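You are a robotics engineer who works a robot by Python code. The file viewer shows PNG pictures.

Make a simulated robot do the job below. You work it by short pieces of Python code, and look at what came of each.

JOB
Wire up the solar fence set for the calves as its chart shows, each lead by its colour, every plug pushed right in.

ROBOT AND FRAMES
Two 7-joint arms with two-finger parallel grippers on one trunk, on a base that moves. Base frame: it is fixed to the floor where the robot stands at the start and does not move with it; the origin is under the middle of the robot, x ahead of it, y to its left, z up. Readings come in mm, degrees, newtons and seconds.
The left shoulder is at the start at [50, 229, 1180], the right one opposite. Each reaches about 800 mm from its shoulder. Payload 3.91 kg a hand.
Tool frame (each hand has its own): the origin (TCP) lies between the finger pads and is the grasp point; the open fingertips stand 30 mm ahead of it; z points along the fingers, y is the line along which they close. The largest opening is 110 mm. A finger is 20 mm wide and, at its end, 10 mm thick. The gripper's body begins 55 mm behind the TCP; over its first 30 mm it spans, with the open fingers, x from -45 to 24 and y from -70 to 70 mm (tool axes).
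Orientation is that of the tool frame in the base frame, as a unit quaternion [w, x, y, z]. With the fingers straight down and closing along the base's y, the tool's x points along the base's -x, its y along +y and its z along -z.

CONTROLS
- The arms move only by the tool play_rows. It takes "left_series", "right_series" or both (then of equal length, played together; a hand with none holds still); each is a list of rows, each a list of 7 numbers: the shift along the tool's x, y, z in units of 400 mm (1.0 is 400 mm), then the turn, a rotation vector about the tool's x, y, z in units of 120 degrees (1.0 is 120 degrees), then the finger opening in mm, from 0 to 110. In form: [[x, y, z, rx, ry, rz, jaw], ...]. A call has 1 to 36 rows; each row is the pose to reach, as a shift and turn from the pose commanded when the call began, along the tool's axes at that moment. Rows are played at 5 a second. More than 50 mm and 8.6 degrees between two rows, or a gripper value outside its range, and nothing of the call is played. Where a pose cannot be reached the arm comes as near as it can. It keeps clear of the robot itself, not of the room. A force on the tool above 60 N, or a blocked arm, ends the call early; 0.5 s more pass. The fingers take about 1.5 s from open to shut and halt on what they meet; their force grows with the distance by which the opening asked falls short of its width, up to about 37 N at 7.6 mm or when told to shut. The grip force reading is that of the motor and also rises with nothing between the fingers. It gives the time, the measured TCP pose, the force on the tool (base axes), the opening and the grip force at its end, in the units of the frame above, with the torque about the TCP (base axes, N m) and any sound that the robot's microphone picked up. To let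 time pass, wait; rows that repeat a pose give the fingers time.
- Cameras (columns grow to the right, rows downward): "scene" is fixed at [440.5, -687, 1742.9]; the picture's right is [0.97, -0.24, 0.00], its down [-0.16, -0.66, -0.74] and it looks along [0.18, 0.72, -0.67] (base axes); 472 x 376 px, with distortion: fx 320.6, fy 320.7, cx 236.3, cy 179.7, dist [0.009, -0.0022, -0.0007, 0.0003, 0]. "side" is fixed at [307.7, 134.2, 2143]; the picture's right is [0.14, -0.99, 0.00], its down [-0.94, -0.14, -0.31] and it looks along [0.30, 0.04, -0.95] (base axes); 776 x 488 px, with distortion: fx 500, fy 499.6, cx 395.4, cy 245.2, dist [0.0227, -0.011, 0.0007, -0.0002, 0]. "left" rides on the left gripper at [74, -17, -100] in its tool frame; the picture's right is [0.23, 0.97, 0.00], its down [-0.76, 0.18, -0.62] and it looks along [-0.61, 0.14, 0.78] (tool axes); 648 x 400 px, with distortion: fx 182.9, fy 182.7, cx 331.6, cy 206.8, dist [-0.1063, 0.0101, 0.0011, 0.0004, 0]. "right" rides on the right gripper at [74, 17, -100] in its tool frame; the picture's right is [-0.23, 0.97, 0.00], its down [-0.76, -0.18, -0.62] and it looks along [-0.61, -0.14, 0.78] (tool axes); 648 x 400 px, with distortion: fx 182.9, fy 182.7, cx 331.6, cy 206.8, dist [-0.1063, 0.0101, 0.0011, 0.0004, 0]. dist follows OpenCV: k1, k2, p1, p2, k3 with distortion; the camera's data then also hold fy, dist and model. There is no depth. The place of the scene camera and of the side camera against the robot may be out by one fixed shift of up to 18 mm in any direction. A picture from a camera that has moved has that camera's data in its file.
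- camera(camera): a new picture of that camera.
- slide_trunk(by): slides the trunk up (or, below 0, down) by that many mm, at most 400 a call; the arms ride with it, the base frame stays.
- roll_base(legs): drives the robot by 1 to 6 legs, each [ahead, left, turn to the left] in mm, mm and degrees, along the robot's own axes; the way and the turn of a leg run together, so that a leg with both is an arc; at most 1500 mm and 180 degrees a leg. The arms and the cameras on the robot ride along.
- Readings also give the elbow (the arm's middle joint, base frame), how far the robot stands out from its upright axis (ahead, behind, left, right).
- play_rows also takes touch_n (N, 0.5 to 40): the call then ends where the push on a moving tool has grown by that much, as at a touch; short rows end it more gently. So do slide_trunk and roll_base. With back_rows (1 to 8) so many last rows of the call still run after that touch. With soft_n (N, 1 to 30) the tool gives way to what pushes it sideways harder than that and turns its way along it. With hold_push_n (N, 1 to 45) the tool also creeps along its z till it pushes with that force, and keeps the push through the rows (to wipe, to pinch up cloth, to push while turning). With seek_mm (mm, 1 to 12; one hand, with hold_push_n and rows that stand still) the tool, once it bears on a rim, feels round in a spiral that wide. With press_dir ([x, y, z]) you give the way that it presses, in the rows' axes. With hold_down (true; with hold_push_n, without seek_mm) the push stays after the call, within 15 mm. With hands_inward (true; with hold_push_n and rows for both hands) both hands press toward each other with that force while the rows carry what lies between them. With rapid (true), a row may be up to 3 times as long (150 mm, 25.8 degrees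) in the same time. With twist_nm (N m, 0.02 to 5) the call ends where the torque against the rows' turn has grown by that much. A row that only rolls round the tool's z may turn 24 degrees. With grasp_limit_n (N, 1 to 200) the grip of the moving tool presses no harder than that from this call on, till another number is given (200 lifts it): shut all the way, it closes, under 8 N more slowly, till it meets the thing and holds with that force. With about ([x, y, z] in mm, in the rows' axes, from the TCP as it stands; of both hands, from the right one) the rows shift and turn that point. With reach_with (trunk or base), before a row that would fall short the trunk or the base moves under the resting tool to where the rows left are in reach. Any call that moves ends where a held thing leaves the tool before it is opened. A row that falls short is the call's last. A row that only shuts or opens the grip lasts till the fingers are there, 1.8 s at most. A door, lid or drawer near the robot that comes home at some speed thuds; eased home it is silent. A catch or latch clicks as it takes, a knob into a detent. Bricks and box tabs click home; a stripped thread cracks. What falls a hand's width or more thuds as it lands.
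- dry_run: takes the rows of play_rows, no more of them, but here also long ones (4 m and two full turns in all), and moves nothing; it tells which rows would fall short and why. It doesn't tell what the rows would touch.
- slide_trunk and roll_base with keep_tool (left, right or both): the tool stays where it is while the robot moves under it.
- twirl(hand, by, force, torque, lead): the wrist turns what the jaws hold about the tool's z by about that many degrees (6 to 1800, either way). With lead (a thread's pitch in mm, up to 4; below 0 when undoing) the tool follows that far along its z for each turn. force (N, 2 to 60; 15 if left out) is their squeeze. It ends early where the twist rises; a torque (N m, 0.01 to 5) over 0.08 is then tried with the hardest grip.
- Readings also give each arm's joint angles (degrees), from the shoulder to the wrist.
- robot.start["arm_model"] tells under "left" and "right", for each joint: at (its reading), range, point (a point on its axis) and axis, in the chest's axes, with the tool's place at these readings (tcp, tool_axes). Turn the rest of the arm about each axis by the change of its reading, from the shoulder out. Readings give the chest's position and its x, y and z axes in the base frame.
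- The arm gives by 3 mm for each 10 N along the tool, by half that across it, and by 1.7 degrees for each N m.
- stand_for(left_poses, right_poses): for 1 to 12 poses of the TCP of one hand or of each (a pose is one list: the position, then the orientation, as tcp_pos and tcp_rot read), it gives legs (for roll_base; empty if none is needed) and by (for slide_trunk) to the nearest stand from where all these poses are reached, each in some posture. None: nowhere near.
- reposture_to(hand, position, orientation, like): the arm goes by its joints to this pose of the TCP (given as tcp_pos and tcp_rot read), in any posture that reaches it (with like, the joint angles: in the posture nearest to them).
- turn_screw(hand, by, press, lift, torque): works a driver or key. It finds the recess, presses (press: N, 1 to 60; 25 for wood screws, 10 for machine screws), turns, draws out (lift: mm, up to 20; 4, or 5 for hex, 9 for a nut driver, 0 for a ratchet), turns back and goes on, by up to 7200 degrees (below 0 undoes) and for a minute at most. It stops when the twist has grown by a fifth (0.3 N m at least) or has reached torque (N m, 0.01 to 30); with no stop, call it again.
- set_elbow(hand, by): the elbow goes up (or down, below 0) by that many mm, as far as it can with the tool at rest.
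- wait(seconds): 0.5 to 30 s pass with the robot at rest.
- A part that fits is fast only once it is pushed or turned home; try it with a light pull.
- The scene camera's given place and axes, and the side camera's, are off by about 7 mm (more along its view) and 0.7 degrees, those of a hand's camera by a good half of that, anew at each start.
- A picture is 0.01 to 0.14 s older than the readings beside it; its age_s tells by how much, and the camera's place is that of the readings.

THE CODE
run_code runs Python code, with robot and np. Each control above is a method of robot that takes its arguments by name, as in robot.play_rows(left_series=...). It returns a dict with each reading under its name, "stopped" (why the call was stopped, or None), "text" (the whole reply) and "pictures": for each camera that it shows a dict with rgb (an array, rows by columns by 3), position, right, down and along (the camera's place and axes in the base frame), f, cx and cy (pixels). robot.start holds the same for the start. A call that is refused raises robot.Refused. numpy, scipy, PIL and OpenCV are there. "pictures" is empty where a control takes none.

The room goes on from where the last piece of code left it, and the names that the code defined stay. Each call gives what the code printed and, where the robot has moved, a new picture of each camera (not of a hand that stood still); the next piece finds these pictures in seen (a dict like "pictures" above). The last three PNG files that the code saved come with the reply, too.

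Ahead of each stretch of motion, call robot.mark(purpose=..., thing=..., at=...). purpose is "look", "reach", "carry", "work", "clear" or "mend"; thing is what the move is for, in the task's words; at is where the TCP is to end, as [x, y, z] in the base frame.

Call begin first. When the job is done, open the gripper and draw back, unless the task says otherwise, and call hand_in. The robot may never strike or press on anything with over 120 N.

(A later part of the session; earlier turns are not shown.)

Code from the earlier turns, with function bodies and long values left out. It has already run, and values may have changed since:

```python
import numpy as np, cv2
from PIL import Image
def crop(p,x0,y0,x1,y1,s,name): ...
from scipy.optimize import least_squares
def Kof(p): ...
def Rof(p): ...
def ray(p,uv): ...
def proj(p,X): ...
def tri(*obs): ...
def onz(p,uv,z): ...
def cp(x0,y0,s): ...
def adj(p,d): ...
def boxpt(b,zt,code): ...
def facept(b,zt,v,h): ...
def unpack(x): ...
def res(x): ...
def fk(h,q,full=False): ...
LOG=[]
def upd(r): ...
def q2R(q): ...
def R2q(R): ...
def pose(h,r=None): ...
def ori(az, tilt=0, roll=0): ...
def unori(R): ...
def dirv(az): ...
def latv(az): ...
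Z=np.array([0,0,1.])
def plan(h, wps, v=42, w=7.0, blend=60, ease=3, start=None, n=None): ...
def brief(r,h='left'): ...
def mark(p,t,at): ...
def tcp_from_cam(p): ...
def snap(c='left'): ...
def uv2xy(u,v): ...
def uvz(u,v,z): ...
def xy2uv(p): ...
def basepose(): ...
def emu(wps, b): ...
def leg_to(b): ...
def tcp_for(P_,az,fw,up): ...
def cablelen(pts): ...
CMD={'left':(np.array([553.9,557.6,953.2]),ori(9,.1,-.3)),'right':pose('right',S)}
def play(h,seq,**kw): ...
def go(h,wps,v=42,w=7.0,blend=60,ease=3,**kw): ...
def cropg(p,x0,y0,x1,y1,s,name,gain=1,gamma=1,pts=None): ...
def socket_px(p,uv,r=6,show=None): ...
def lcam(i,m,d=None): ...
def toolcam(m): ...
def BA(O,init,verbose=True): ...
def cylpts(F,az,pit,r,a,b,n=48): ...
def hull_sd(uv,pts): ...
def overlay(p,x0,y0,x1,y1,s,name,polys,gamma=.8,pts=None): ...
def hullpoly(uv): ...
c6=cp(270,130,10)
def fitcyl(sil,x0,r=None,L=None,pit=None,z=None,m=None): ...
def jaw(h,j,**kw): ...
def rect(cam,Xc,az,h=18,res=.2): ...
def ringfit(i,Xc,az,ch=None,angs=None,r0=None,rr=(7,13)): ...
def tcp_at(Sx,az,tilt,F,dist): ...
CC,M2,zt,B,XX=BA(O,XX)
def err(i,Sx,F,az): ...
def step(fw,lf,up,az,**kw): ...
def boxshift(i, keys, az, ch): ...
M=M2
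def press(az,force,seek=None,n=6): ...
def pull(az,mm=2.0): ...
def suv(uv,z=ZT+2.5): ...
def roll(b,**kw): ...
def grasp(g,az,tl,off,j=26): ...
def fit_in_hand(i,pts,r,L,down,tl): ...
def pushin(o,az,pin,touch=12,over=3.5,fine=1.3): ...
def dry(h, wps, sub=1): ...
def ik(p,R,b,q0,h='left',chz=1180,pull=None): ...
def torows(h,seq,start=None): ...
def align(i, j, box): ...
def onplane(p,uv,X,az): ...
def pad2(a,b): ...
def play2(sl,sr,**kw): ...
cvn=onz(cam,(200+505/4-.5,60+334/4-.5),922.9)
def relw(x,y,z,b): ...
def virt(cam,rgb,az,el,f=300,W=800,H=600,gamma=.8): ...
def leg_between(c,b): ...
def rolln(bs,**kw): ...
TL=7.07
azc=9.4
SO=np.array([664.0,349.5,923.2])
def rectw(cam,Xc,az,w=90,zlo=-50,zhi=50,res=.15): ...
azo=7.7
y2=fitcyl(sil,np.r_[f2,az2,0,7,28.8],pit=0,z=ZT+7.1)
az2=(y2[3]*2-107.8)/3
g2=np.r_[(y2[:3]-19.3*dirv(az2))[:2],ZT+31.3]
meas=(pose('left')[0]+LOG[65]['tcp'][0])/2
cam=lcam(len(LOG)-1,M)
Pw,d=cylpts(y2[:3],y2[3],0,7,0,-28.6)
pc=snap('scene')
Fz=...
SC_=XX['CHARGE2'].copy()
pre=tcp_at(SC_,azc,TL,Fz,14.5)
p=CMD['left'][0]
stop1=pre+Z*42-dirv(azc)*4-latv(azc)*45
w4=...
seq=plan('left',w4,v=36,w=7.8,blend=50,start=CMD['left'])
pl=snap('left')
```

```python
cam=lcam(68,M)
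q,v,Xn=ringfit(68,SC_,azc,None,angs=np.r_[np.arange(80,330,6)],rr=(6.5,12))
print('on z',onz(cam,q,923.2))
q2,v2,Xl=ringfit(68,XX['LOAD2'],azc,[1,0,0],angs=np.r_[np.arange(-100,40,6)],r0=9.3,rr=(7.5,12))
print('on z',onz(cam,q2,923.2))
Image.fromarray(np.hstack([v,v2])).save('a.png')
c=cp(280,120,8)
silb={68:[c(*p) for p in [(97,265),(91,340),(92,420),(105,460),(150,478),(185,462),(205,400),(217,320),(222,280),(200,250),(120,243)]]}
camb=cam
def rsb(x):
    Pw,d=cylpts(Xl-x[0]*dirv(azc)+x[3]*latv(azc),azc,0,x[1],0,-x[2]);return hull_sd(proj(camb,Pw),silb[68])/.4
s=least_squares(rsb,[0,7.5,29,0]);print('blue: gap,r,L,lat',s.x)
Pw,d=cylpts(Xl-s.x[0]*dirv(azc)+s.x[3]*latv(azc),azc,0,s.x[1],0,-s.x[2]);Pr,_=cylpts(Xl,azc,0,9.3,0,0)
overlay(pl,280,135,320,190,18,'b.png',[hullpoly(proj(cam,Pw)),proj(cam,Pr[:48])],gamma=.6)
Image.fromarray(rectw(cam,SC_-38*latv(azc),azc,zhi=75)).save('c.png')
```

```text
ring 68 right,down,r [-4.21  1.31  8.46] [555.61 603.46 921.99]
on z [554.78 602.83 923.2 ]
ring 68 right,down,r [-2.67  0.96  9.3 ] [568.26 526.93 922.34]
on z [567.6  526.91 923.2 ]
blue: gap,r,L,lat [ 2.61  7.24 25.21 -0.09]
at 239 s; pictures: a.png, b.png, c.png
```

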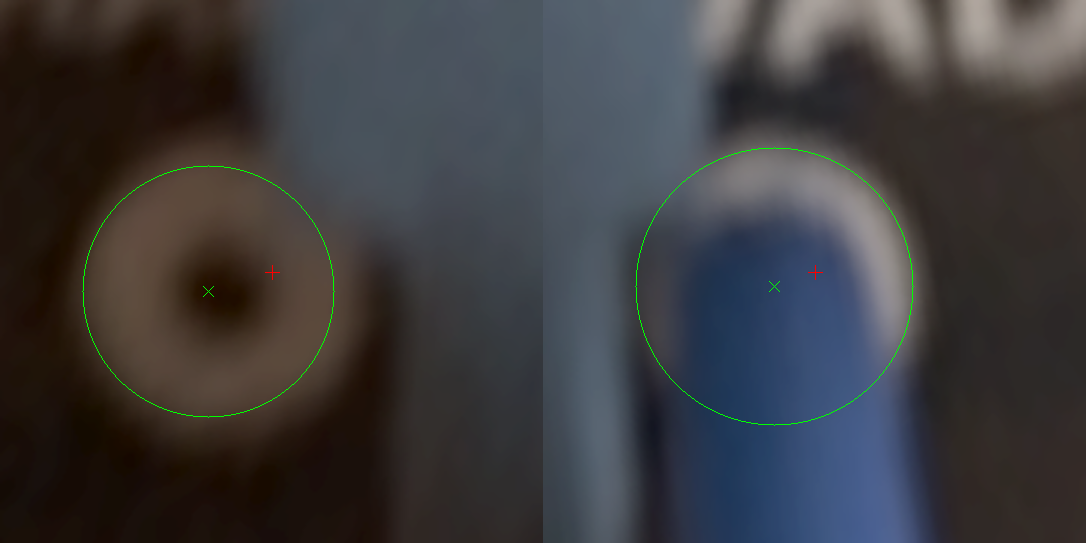

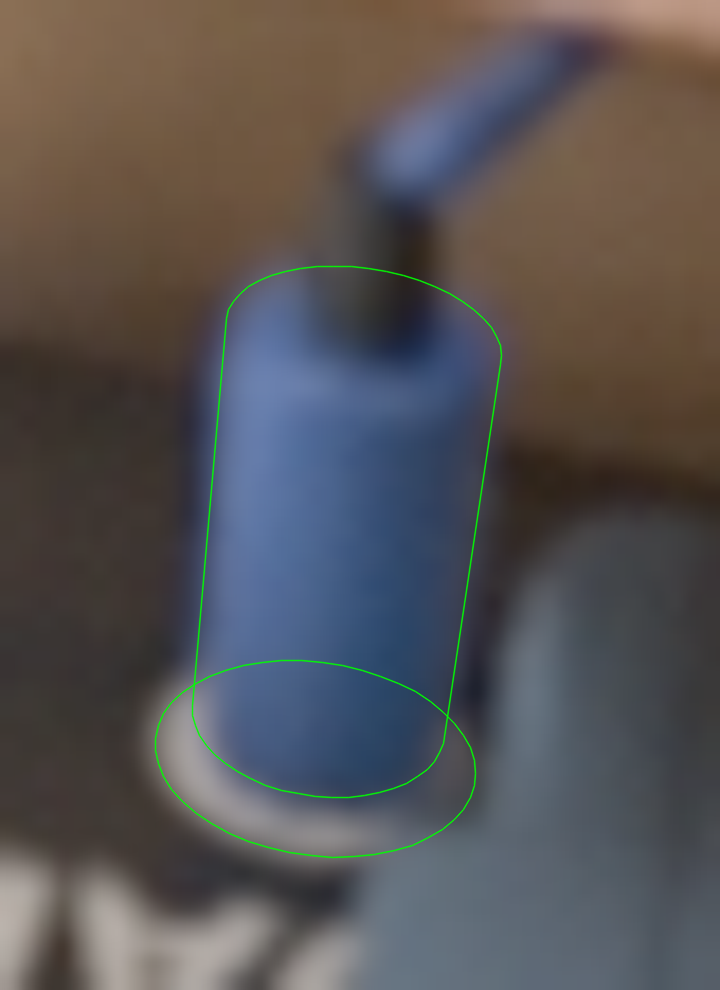

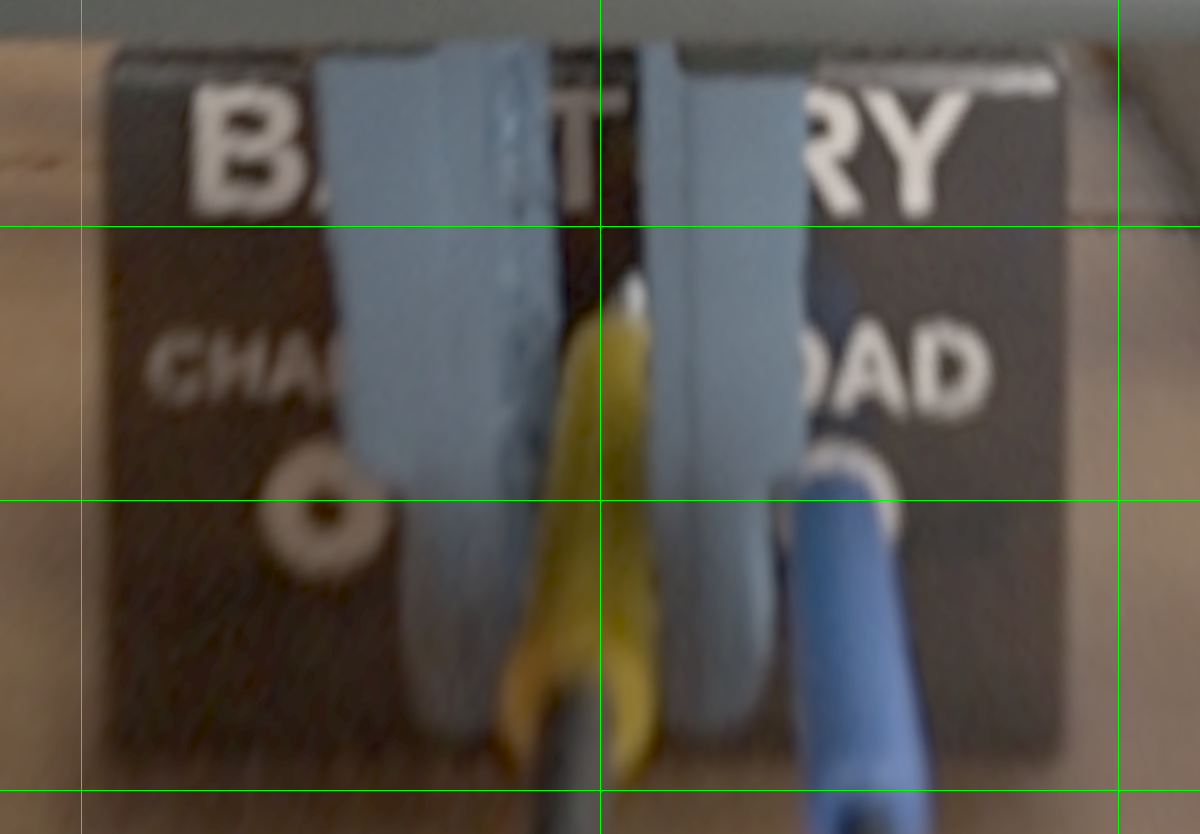

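```python
def cylview(i,X,az,gap,r,L,name=None,half=26,s=11,gamma=.6,draw=True):
    cam=lcam(i,M);Pw,d=cylpts(X-gap*dirv(az),az,0,r,0,-L);Pr,_=cylpts(X,az,0,9.3,0,0)
    c0=proj(cam,X-12*dirv(az))[0];x0,y0=int(c0[0]-half),int(c0[1]-half)
    overlay(LOG[i],x0,y0,x0+2*half,y0+2*half,s,'t.png',[hullpoly(proj(cam,Pw)),proj(cam,Pr[:48])] if draw else [],gamma=gamma)
    return np.array(Image.open('t.png'))
XL=np.array([568.0,526.0,923.0])
a=np.hstack([cylview(i,XL,azc,0,7.3,27,draw=False) for i in (60,62,64)])
b=np.hstack([cylview(i,XL,azc,0,7.3,27) for i in (60,62,64)])
Image.fromarray(np.vstack([a,b])).save('a.png')
qc,vc,Xc_=ringfit(53,cvn,8.8,[0,0,1],angs=np.r_[np.arange(-200,20,6)],r0=9.3,rr=(7.5,12))
qo,vo,Xo_=ringfit(68,SO,azo,[0,0,1],angs=np.r_[np.arange(-150,-10,6)],r0=9.3,rr=(7.5,12))
qp,vp,Xp_=ringfit(47,XX['POWER'],6.1,[1,0,0],angs=np.r_[np.arange(100,300,6)],r0=9.3,rr=(7.5,12))
Image.fromarray(np.vstack([np.hstack([v2,vc]),np.hstack([vo,vp])])).save('b.png')
for i,X in((68,Xl),(53,Xc_)):
    d=lcam(i,M)['position']-X;print(i,d@dirv(9),d@latv(9),d[2])
import os;os.remove('t.png')
```

```text
ring 53 right,down,r [ 0.07 -0.68  9.66] [380.91 518.02 923.58]
ring 68 right,down,r [-3.62 -0.68  9.3 ] [663.52 353.08 923.88]
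ring 47 right,down,r [-0.44 -1.05  9.3 ] [438.56 281.3  924.3 ]
68 -118.7796368655645 14.136666429891498 156.15528227452853
53 -142.23966018487235 -4.728919624320557 232.96348505880746
at 239 s; pictures: a.png, b.png
```

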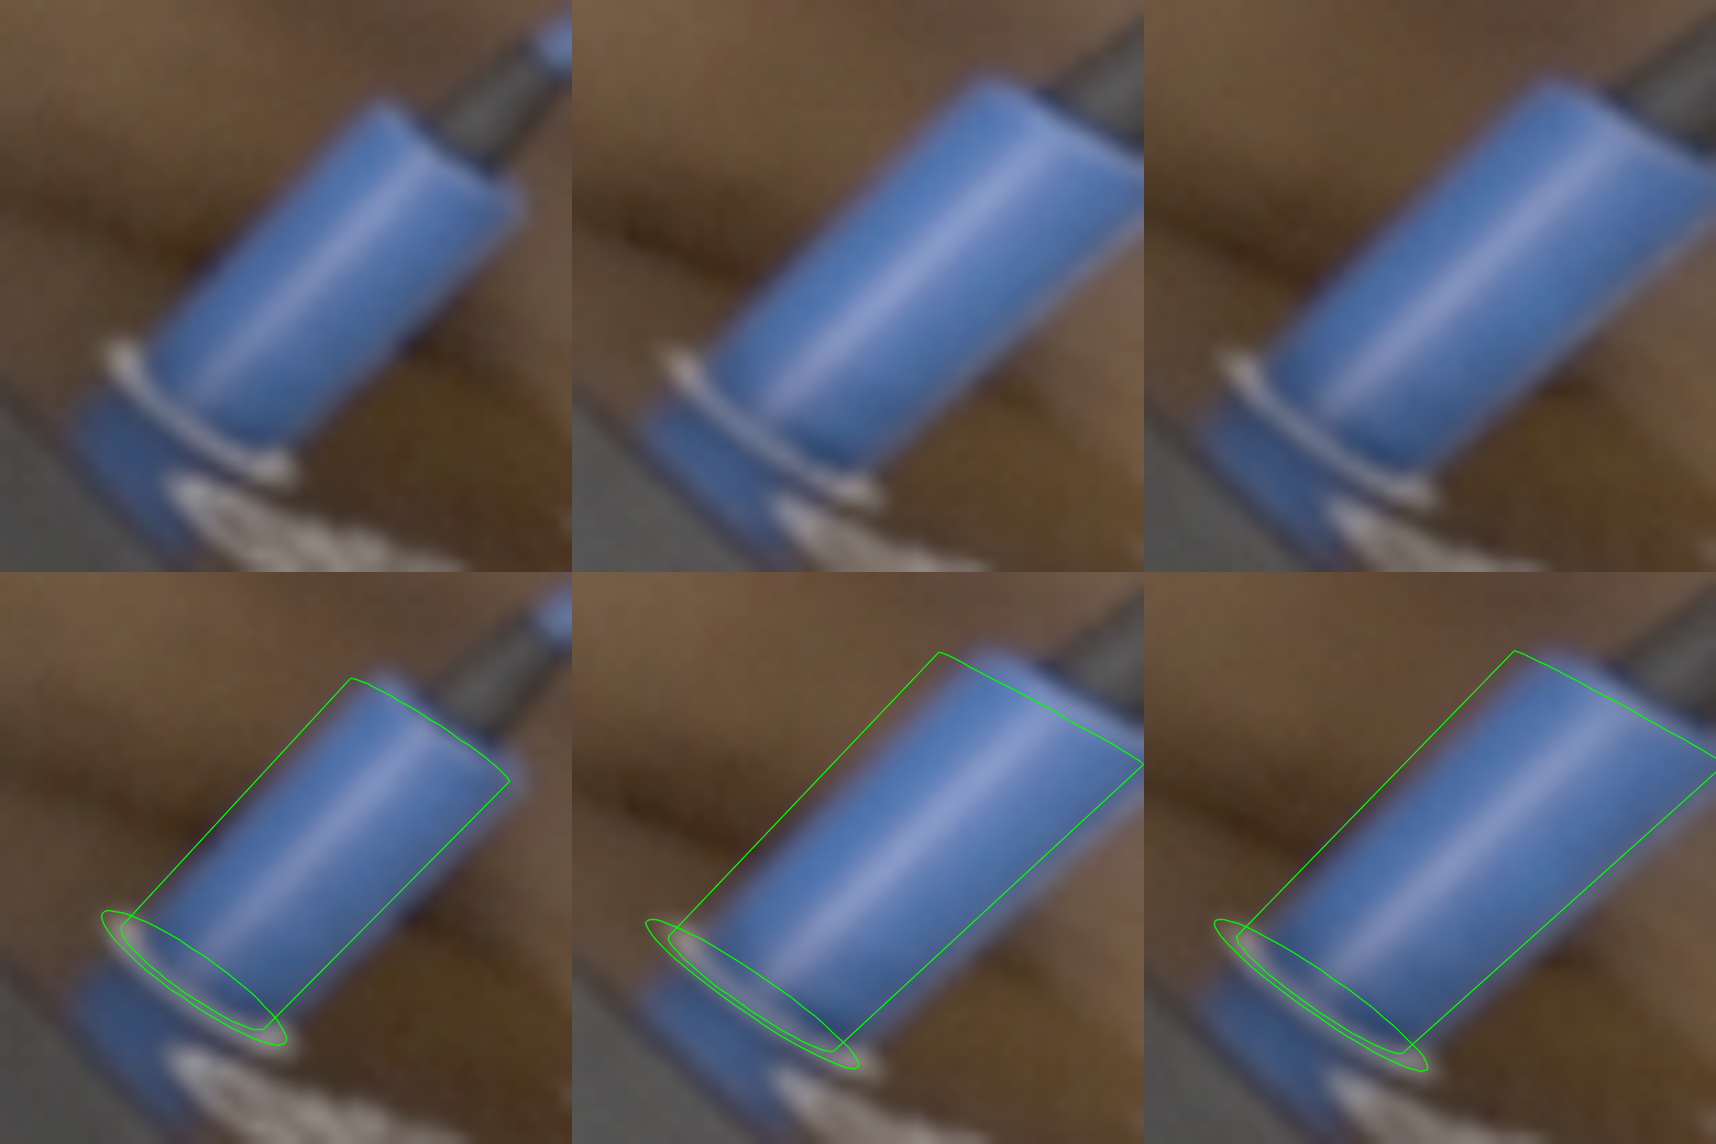

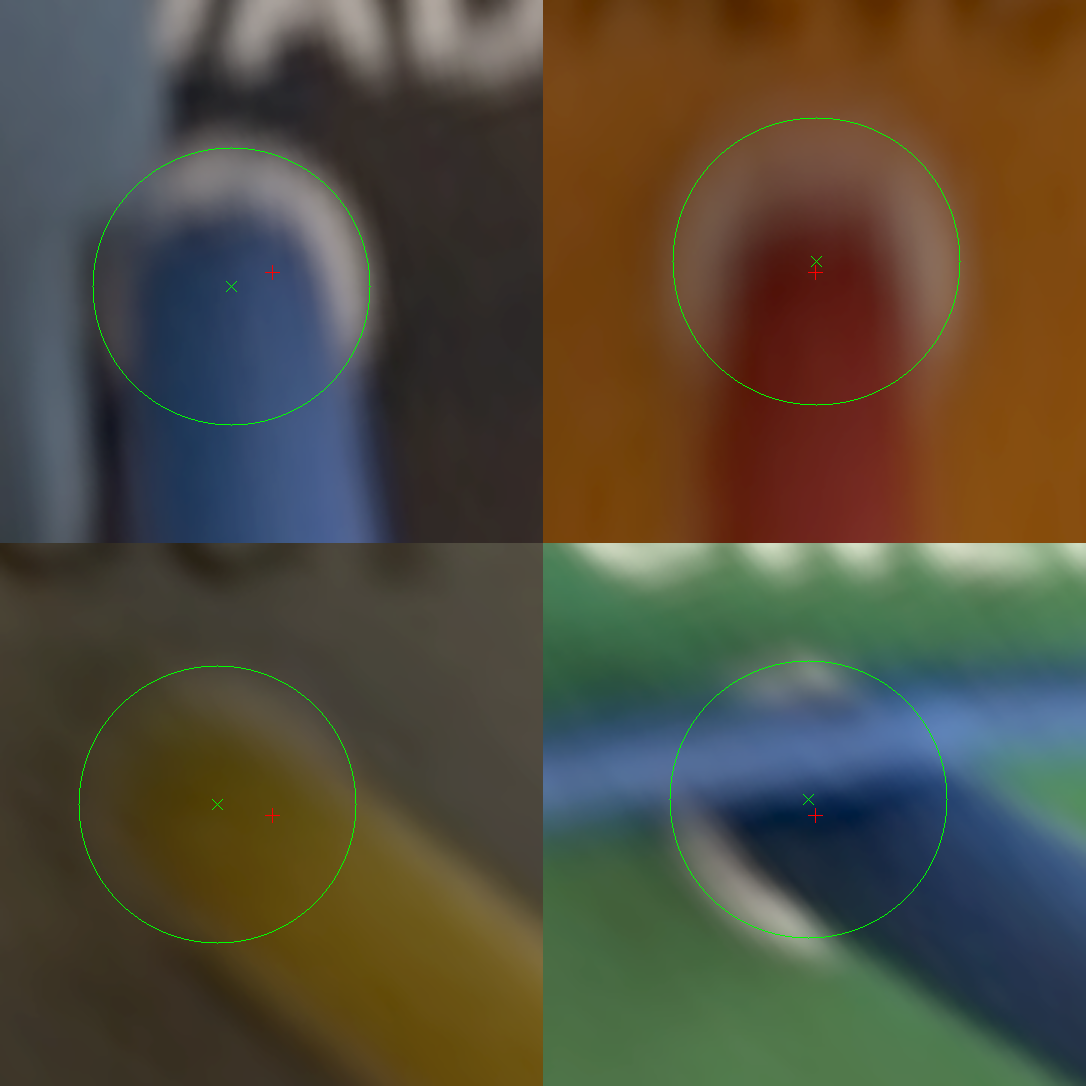

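```python
S68=np.array([555.0,602.7,923.1])
o=err(68,S68,Fz,azc)
p=CMD['left'][0]
tgt=p+dirv(azc)*(o[0]-15)+latv(azc)*o[1]+Z*o[2]
r=go('left',[(tgt+Z*34-dirv(azc)*1.5-latv(azc)*4,(azc,7.15,.2),0),(tgt,(azc,7.15,.2),0)],v=14,blend=20,ease=2)
pl=snap('left');i=len(LOG)-1;cropg(pl,295,160,365,230,14,'a.png',gamma=.5)
Image.fromarray(rectw(lcam(i,M),S68,azc,w=60,zhi=45,zlo=-45,res=.1)).save('b.png')
o=err(i,S68,Fz,azc)
```

```text
socket from plug front (ahead,left,up) [ 16.63  47.23 -40.15]
t 241.0 stopped: None | tcp [520.4 594.2 951.1] ori [9.44 7.15 0.22] F [-0.1, 0.9, 0.0] T [0.01, 0.0, 0.0] gap 12.5 grip 36.8 q [81.8, 73.9, -84.1, 54.4, 91.1, -80.1, -16.5] elbow [236.0, 440.8, 1155.8]
   > left joints allow a turn about the tool's z of: [150.0, -180.0]
LOG 69 [521.31 595.62 950.91] [9.3  7.04 0.32]
socket from plug front (ahead,left,up) [15.12  1.16 -2.51]
at 241 s; pictures: scene, left, side, a.png, b.png
```

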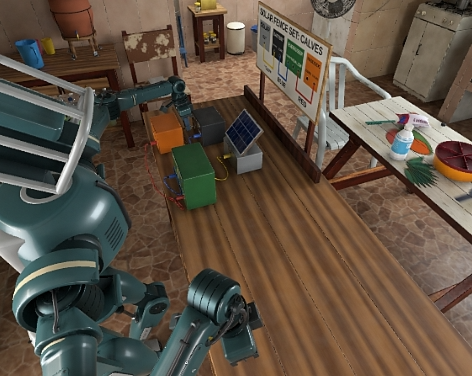

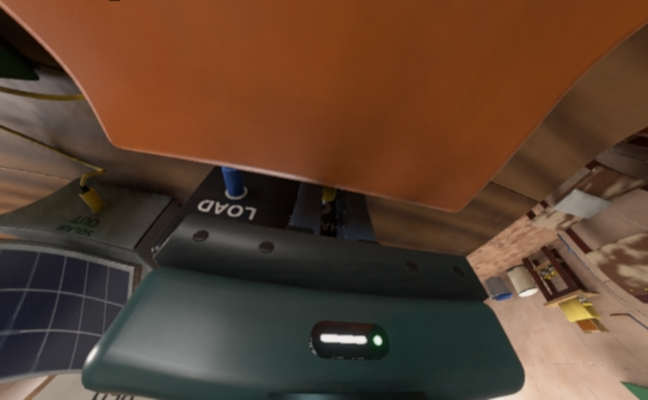

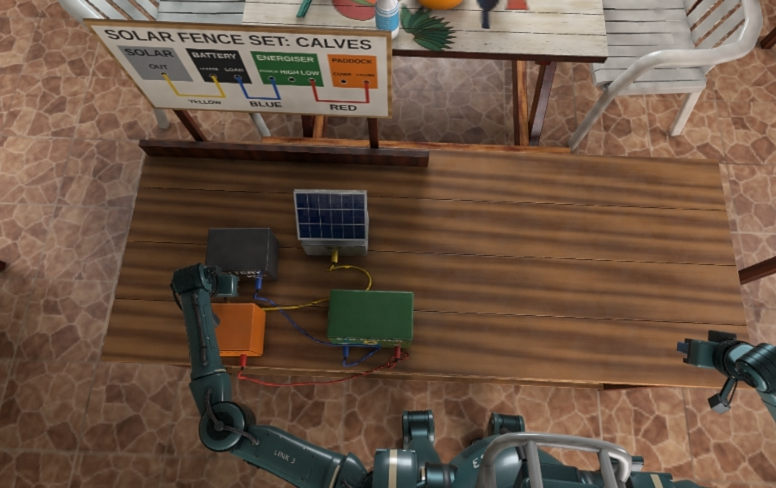

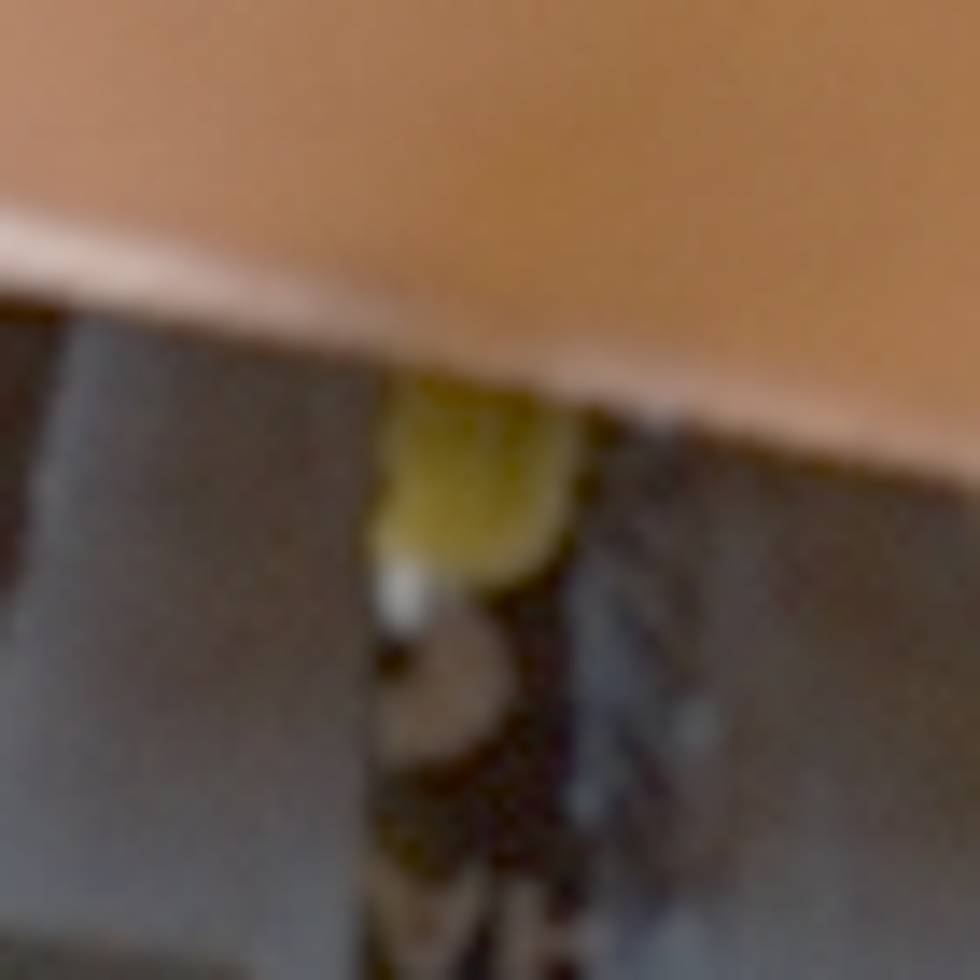

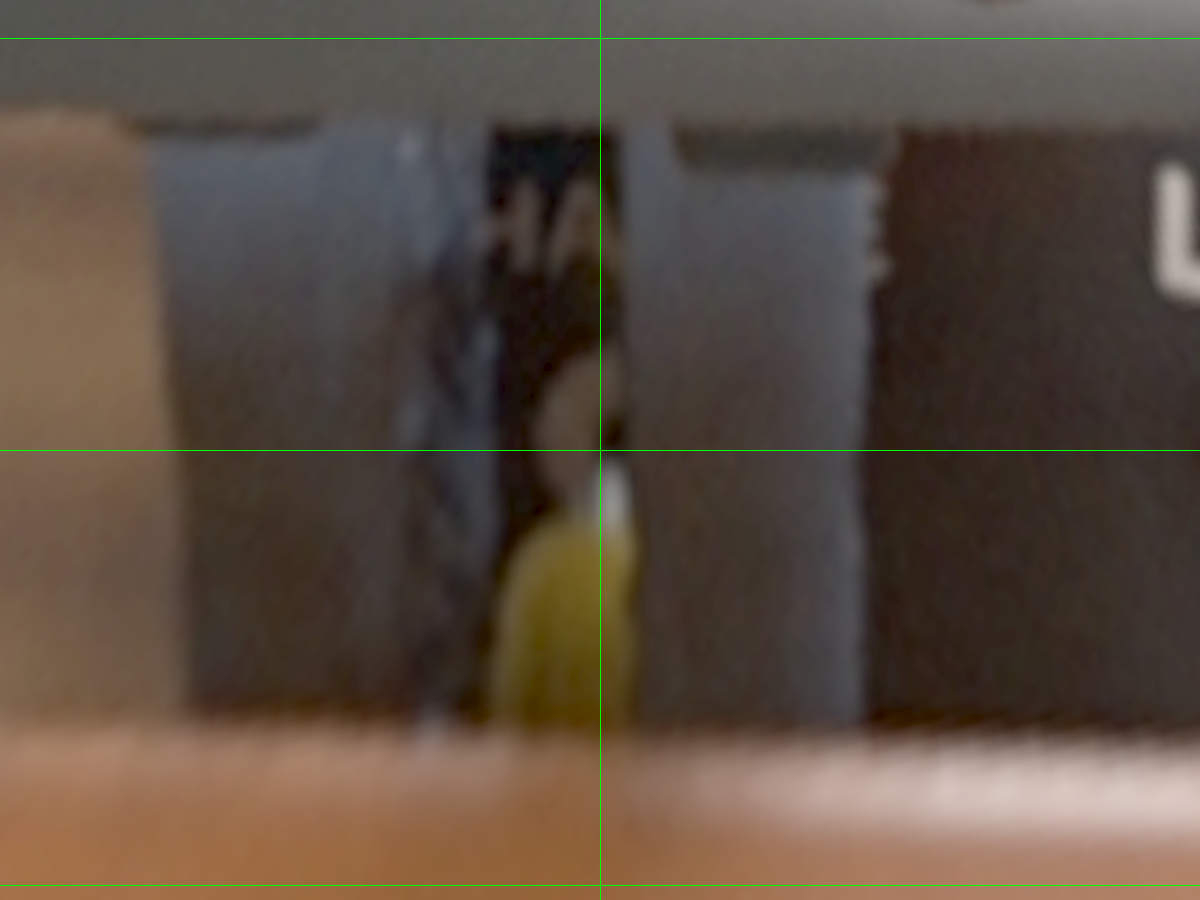

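```python
qa,va,Xa=ringfit(69,S68-2*latv(azc)+1.8*Z,azc,None,angs=np.r_[np.arange(130,262,4)],r0=9.3,rr=(6.5,12))
qb,vb,Xb=ringfit(69,S68-79*latv(azc)+1.8*Z,azc,[1,0,0],angs=np.r_[np.arange(-190,0,5)],r0=9.3,rr=(7.5,12))
qc,vc,Xc2=ringfit(68,S68,azc,None,angs=np.r_[np.arange(20,262,4)],r0=9.3,rr=(6.5,12))
qd,vd,Xd=ringfit(68,S68-77*latv(azc),azc,[1,0,0],angs=np.r_[np.arange(-120,25,5)],r0=9.3,rr=(7.5,12))
Image.fromarray(np.vstack([np.hstack([va,vb]),np.hstack([vc,vd])])).save('a.png')
print('sep',np.linalg.norm(Xa-Xb),np.linalg.norm(Xc2-Xd))
for z in(922.5,923.2,924,925):
    A=onz(lcam(69,M),qa,z);print(z,np.linalg.norm(A-onz(lcam(69,M),qb,z)),np.linalg.norm(onz(lcam(68,M),qc,z)-onz(lcam(68,M),qd,z)),end=' ');err(69,A,Fz,azc)
```

```text
ring 69 right,down,r [1.26 0.33 9.3 ] [555.53 599.48 924.57]
ring 69 right,down,r [-0.54  0.94  9.3 ] [567.81 525.3  923.96]
ring 68 right,down,r [ 0.78 -0.2   9.3 ] [555.13 601.93 923.3 ]
ring 68 right,down,r [-0.27 -0.16  9.3 ] [567.53 527.   923.26]
sep 75.19852027848465 75.94183883924478
922.5 76.21664543474128 76.32790832647659 socket from plug front (ahead,left,up) [17.21 -1.86 -3.11]
923.2 75.76421424621428 75.98539185371529 socket from plug front (ahead,left,up) [16.5  -1.94 -2.41]
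924 75.24715003075501 75.593944456274 socket from plug front (ahead,left,up) [15.7  -2.03 -1.61]
925 74.60081976143076 75.1046352094723 socket from plug front (ahead,left,up) [14.69 -2.15 -0.61]
at 241 s; pictures: a.png
```

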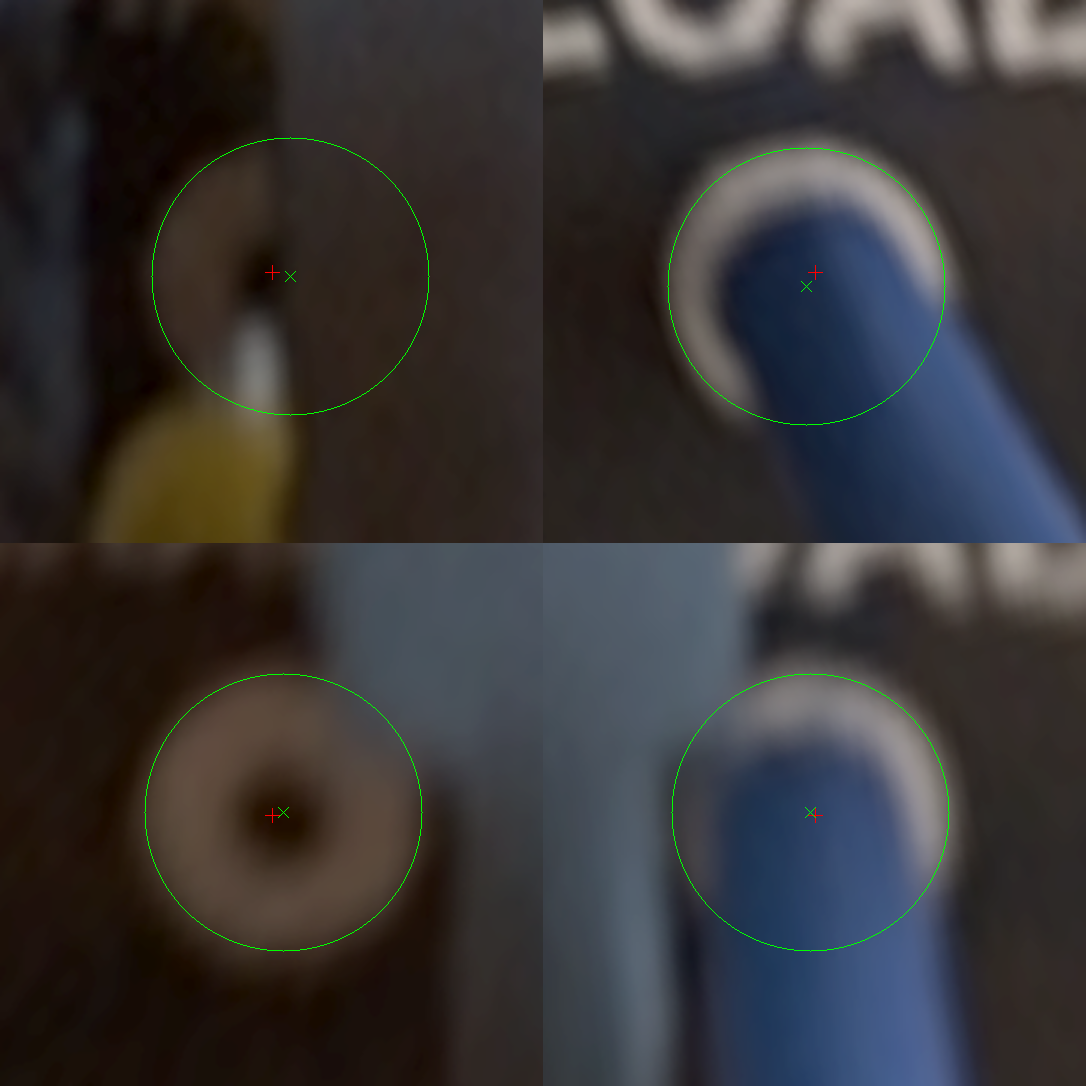

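```python
P0=(pose('left')[0]+LOG[69]['tcp'][0])/2
mark('work','yellow plug pushed right in to battery CHARGE',P0+16.2*dirv(azc)-2*Z)
r=pushin(np.array([16.2,-1.3,-2.1]),azc,10.5,touch=15.5,over=4.6,fine=1.4)
print('went',(pose('left')[0]-P0)@dirv(azc))
pl=snap('left');i=len(LOG)-1;cropg(pl,295,160,365,230,14,'a.png',gamma=.45)
qb,vb,Xb2=ringfit(i,Xb,azc,[1,0,0],angs=np.r_[np.arange(-190,0,5)],r0=9.3,rr=(7.5,12))
A=onz(lcam(i,M),qb,923.3);print('LOAD now',A);o=err(i,A+76*latv(azc),Fz,azc)
```

```text
t 244.0 stopped: None | tcp [536.9 596.1 948.8] ori [9.32 6.58 0.27] F [-8.8, -2.8, 2.4] T [-0.09, 0.15, -0.02] gap 12.5 grip 37.0 q [82.0, 69.3, -83.7, 47.9, 90.5, -81.1, -18.5] elbow [259.1, 431.8, 1152.7]
   > left joints allow a turn about the tool's z of: [150.0, -190.0]
   > heard: snap
went 16.026442103598885
LOG 70 [535.75 596.86 949.37] [9.36 6.42 0.2 ]
ring 70 right,down,r [0.31 1.14 9.3 ] [567.86 524.99 922.82]
LOAD now [567.42 525.17 923.3 ]
socket from plug front (ahead,left,up) [ 0.53 -0.2  -0.56]
at 244 s; pictures: scene, left, side, a.png
```

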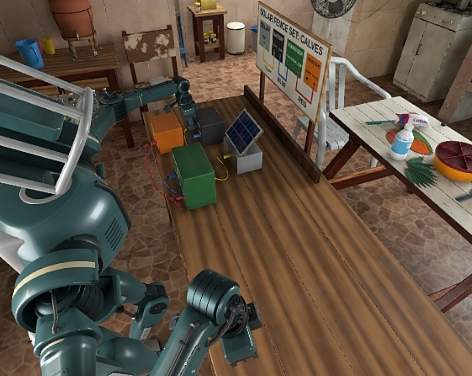

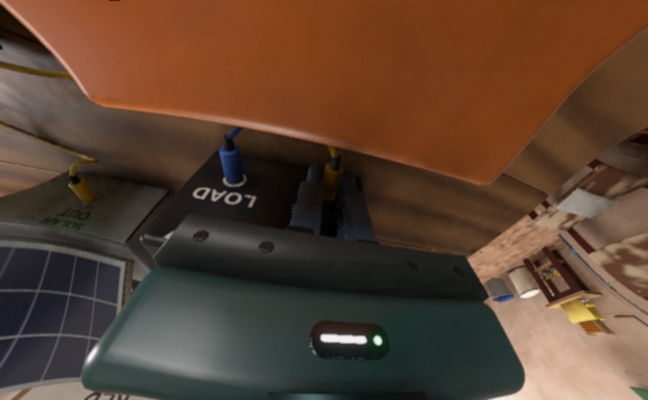

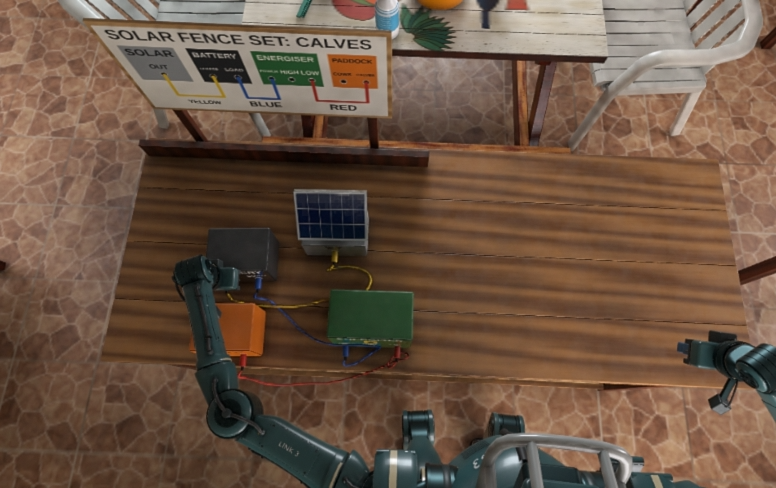

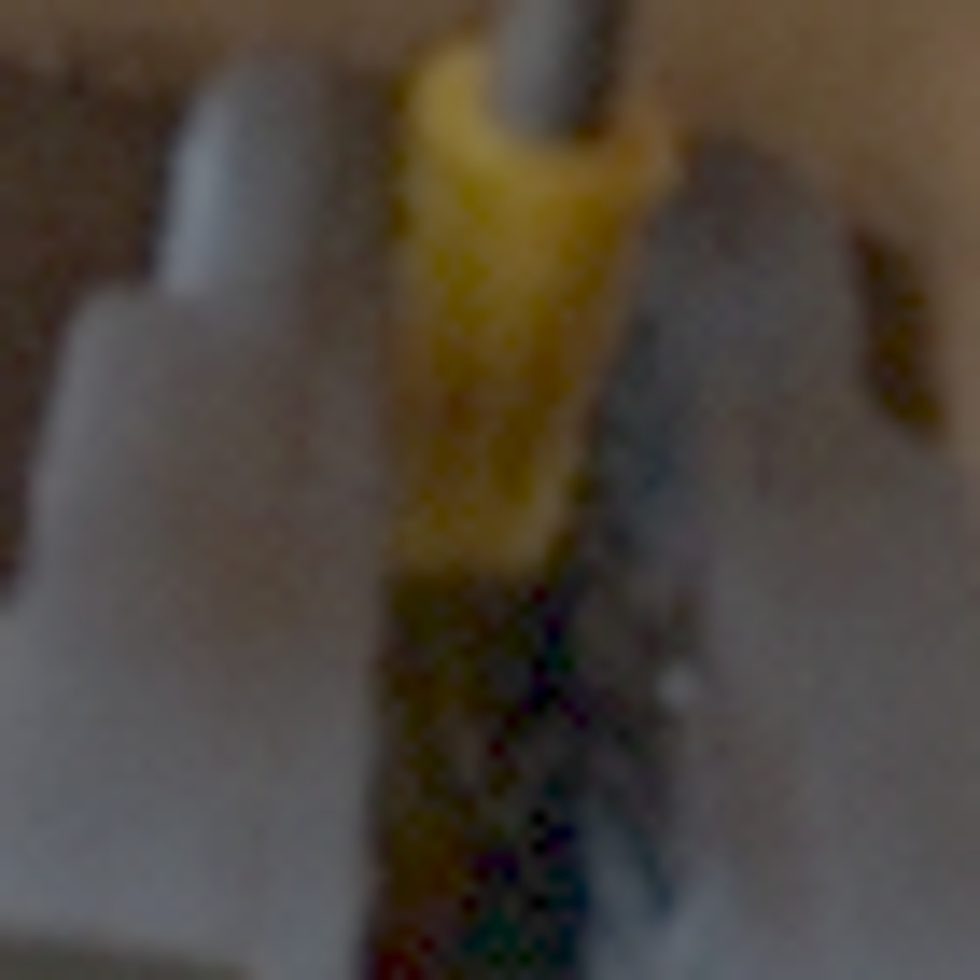

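```python
p,R=CMD['left']
r=play('left',[(p+dirv(azc)*k*.8-latv(azc)*.08*k,R,0) for k in range(1,6)],touch_n=7)
print('went',(pose('left')[0]-P0)@dirv(azc))
pl=snap('left');i=len(LOG)-1
print('battery shift in picture',align(70,i,(185,165,285,212)),'solar',align(70,i,(20,170,150,235)))
qb,vb,Xb2=ringfit(i,Xb,azc,[1,0,0],angs=np.r_[np.arange(-190,0,5)],r0=9.3,rr=(7.5,12))
A=onz(lcam(i,M),qb,923.3);print('LOAD now',A);o=err(i,A+76*latv(azc),Fz,azc)
```

```text
t 245.1 stopped: None | tcp [536.3 596.1 948.8] ori [9.2  6.33 0.07] F [-13.6, -7.7, 3.0] T [-0.15, 0.16, -0.14] gap 12.5 grip 37.2 q [82.0, 68.5, -83.6, 46.6, 90.6, -81.4, -19.1] elbow [262.9, 431.7, 1150.7]
   > left joints allow a turn about the tool's z of: [150.0, -190.0]
went 15.434498806634682
LOG 71 [536.81 596.13 949.95] [9.32 6.24 0.06]
battery shift in picture [-0.14 -0.87] solar [ 0.11 -0.67]
ring 71 right,down,r [1.15 0.55 9.3 ] [568.   524.16 923.41]
LOAD now [568.1  524.12 923.3 ]
socket from plug front (ahead,left,up) [ 0.19 -0.37 -1.08]
at 245 s; pictures: scene, side
```

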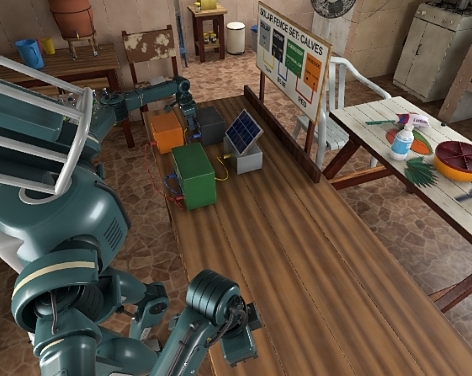

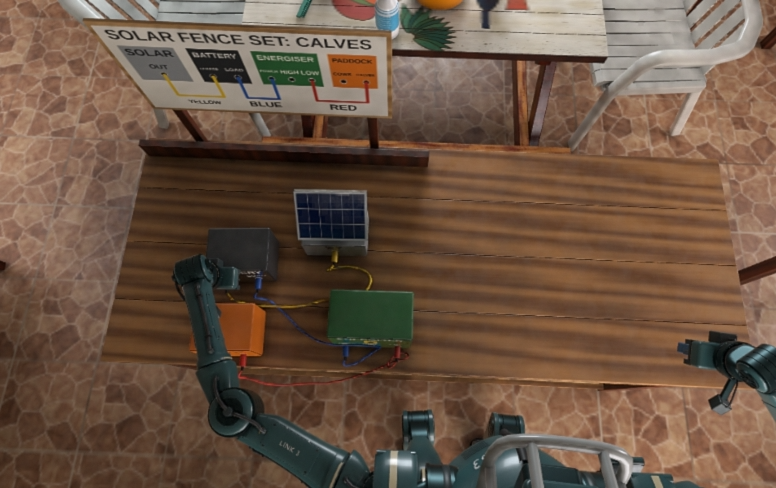

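```python
mark('work','yellow plug in CHARGE, light pull to check',P0+15*dirv(azc)-2*Z)
r=pull(azc,8.6)
print('went',(pose('left')[0]-P0)@dirv(azc))
pl=snap('left');i=len(LOG)-1
qb,vb,Xb2=ringfit(i,Xb,azc,[1,0,0],angs=np.r_[np.arange(-190,0,5)],r0=9.3,rr=(7.5,12))
A=onz(lcam(i,M),qb,923.3);print('LOAD now',A);o=err(i,A+76*latv(azc),Fz,azc)
```

```text
t 246.4 stopped: None | tcp [535.9 595.9 948.4] ori [9.33 7.27 0.33] F [2.3, 0.3, 2.0] T [0.01, -0.04, 0.01] gap 12.5 grip 36.5 q [81.7, 70.2, -83.3, 49.3, 90.6, -80.2, -18.0] elbow [255.0, 437.1, 1153.8]
   > left joints allow a turn about the tool's z of: [150.0, -190.0]
pull N 2.318113760368516
went 15.007204749543584
LOG 72 [536.82 596.3  949.99] [9.3  7.23 0.28]
ring 72 right,down,r [ 0.67 -0.38  9.29] [567.92 524.64 924.34]
LOAD now [568.92 524.25 923.3 ]
socket from plug front (ahead,left,up) [ 0.54 -0.63 -1.45]
at 246 s; pictures: scene, side
```

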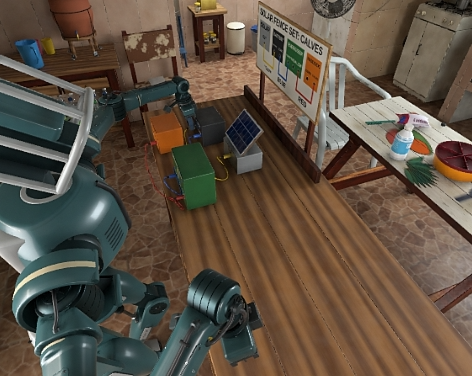

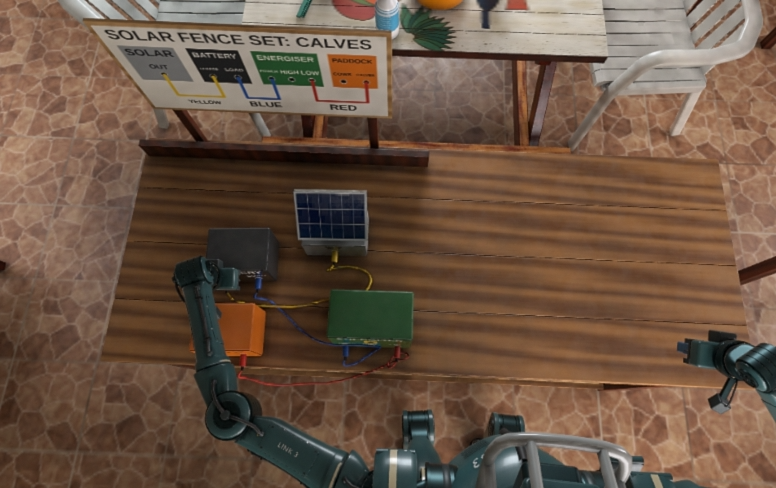

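```python
p=CMD['left'][0]
up=p+Z*105-dirv(azc)*14-latv(azc)*25
mark('clear','yellow plug in CHARGE',up)
r=jaw('left',26)
r=go('left',[(p+Z*45-dirv(azc)*2,(azc,7.15),26),(up,(azc,7.15),60)],v=25,blend=25)
pl=snap('left');i=len(LOG)-1
cropg(pl,150,80,450,250,5,'a.png',gamma=.5)
```

```text
t 247.4 stopped: None | tcp [536.  596.7 948. ] ori [9.33 7.27 0.33] F [-0.5, 0.2, -0.7] T [0.0, -0.01, 0.01] gap 26.4 grip 0.0 q [81.5, 70.4, -83.3, 49.6, 90.7, -80.1, -17.9] elbow [254.9, 437.2, 1153.0]
   > left joints allow a turn about the tool's z of: [150.0, -190.0]
t 249.3 stopped: None | tcp [ 526.8  571.7 1053.2] ori [9.31 7.37 0.09] F [-0.5, 0.6, 0.3] T [-0.02, -0.03, -0.01] gap 60.1 grip 0.2 q [95.8, 73.9, -82.4, 59.3, 86.0, -94.8, -11.7] elbow [236.2, 442.6, 1179.8]
   > left joints allow a turn about the tool's z of: [160.0, -180.0]
LOG 73 [ 527.67  571.37 1052.82] [9.37 7.4  0.16]
at 249 s; pictures: scene, left, side, a.png
```

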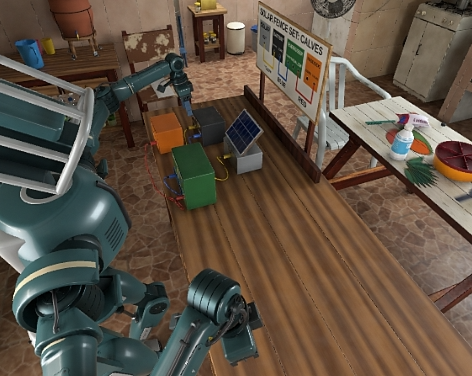

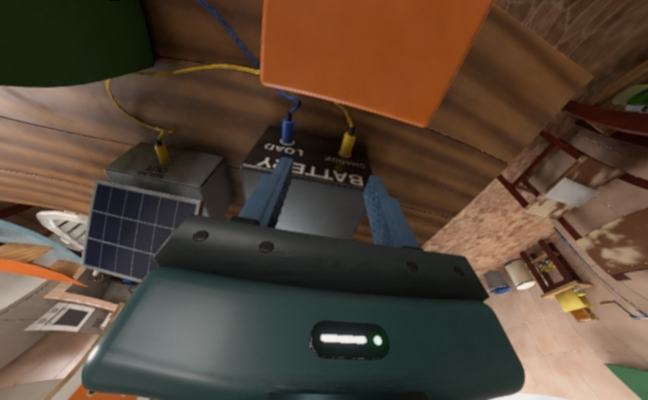

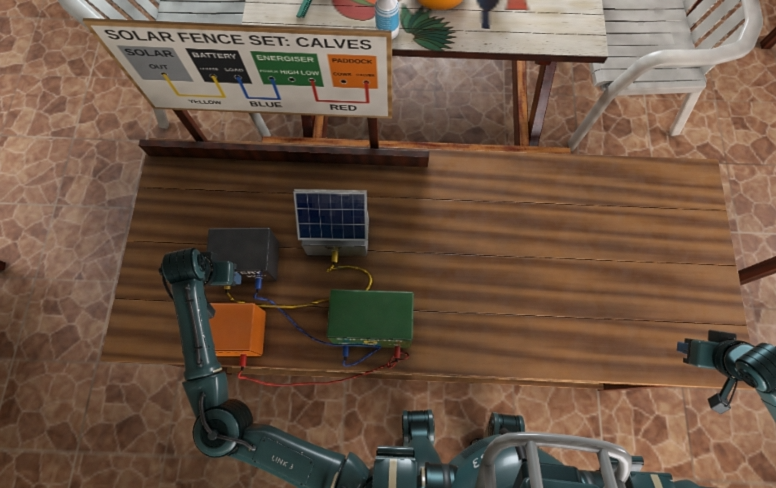

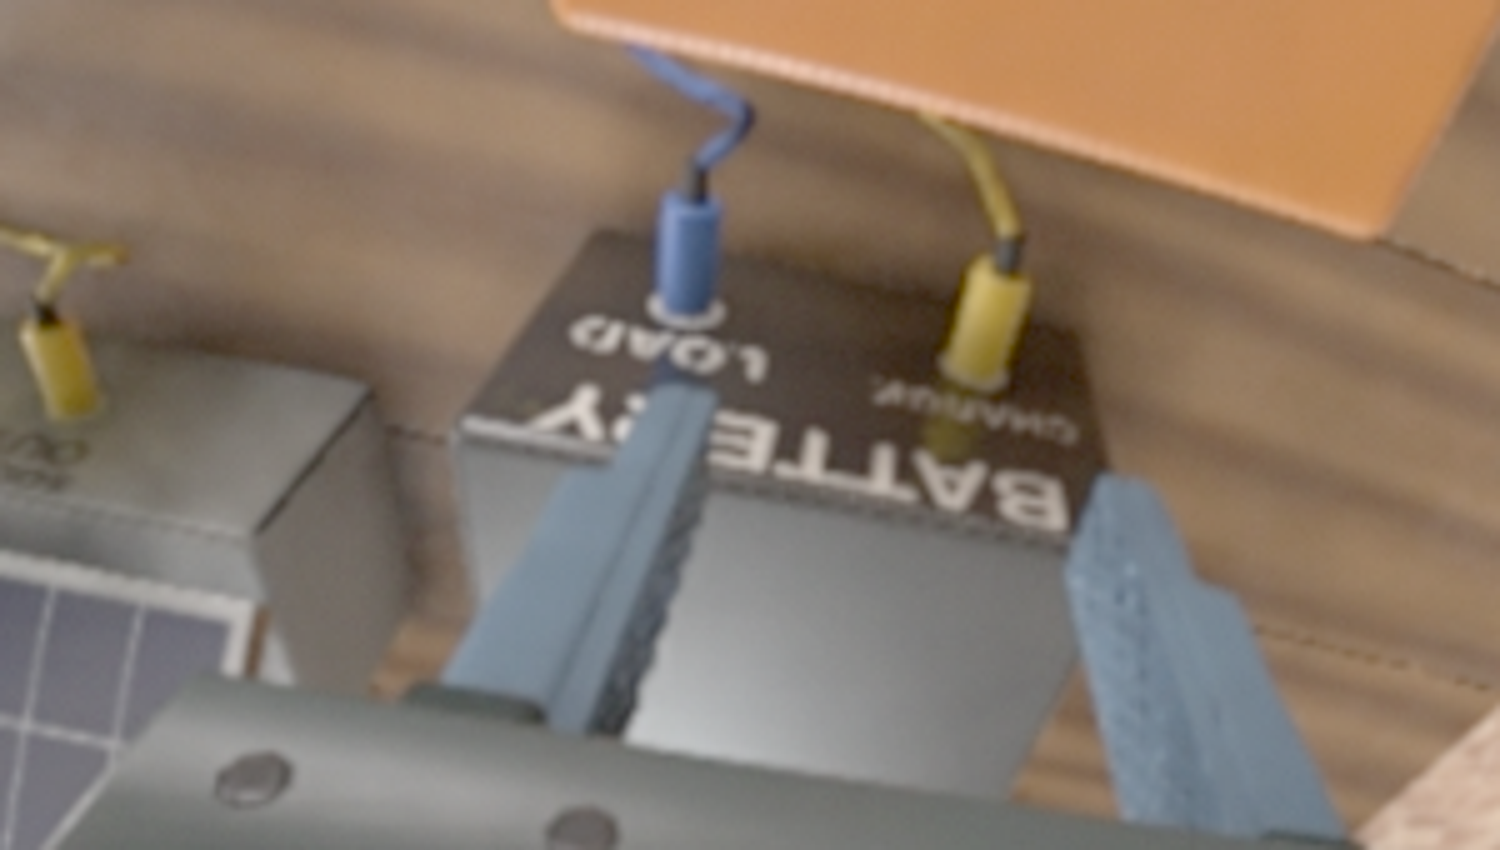

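```python
end=uvz(370,370,1095)
dry('left',[(end,(6,12),80)])
mark('clear','solar fence set',end)
sl=plan('left',[(end,(6,12),80)],v=40,start=CMD['left'])
CMD['right']=pose('right')
sr=[(CMD['right'][0],CMD['right'][1],24+(80-24)*(k+1)/len(sl)) for k in range(len(sl))]
r=play2(sl,sr)
pl=snap('left');i=len(LOG)-1;ps=snap('side');pc=snap('scene')
cropg(pl,120,70,480,250,4.5,'a.png',gamma=.65)
cropg(ps,170,170,450,400,5,'b.png',gamma=.7)
cropg(ps,80,10,400,130,4.5,'c.png',gamma=.9)
```

```text
1 every row is in reach
t 251.6 stopped: None | tcp [ 326.3  410.  1094.5] ori [ 6.03 11.97  0.29] F [-1.2, 0.8, -0.2] T [0.0, -0.02, 0.0] gap 80.1 grip 0.2 q [103.7, 115.2, -74.3, 125.9, 99.5, -104.4, 11.7] elbow [21.2, 416.7, 1148.3]
   > left joints allow a turn about the tool's z of: [180.0, -160.0]
   > right joints allow a turn about the tool's z of: [130.0, -210.0]
t 251.6 stopped: None | tcp [ 511.  -438.3 1118.4] ori [ 1.09 14.25  0.44] F [-1.0, 0.1, 0.1] T [0.01, 0.0, -0.03] gap 80.0 grip 0.0 q [100.4, 90.4, -70.8, 126.0, 98.5, -102.8, 41.3] elbow [260.8, -623.2, 1177.7]
   > left joints allow a turn about the tool's z of: [180.0, -160.0]
   > right joints allow a turn about the tool's z of: [130.0, -210.0]
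LOG 74 [ 328.89  408.76 1093.44] [ 6.04 11.83  0.12]
at 252 s; pictures: scene, right, left, side, a.png, b.png, c.png
```

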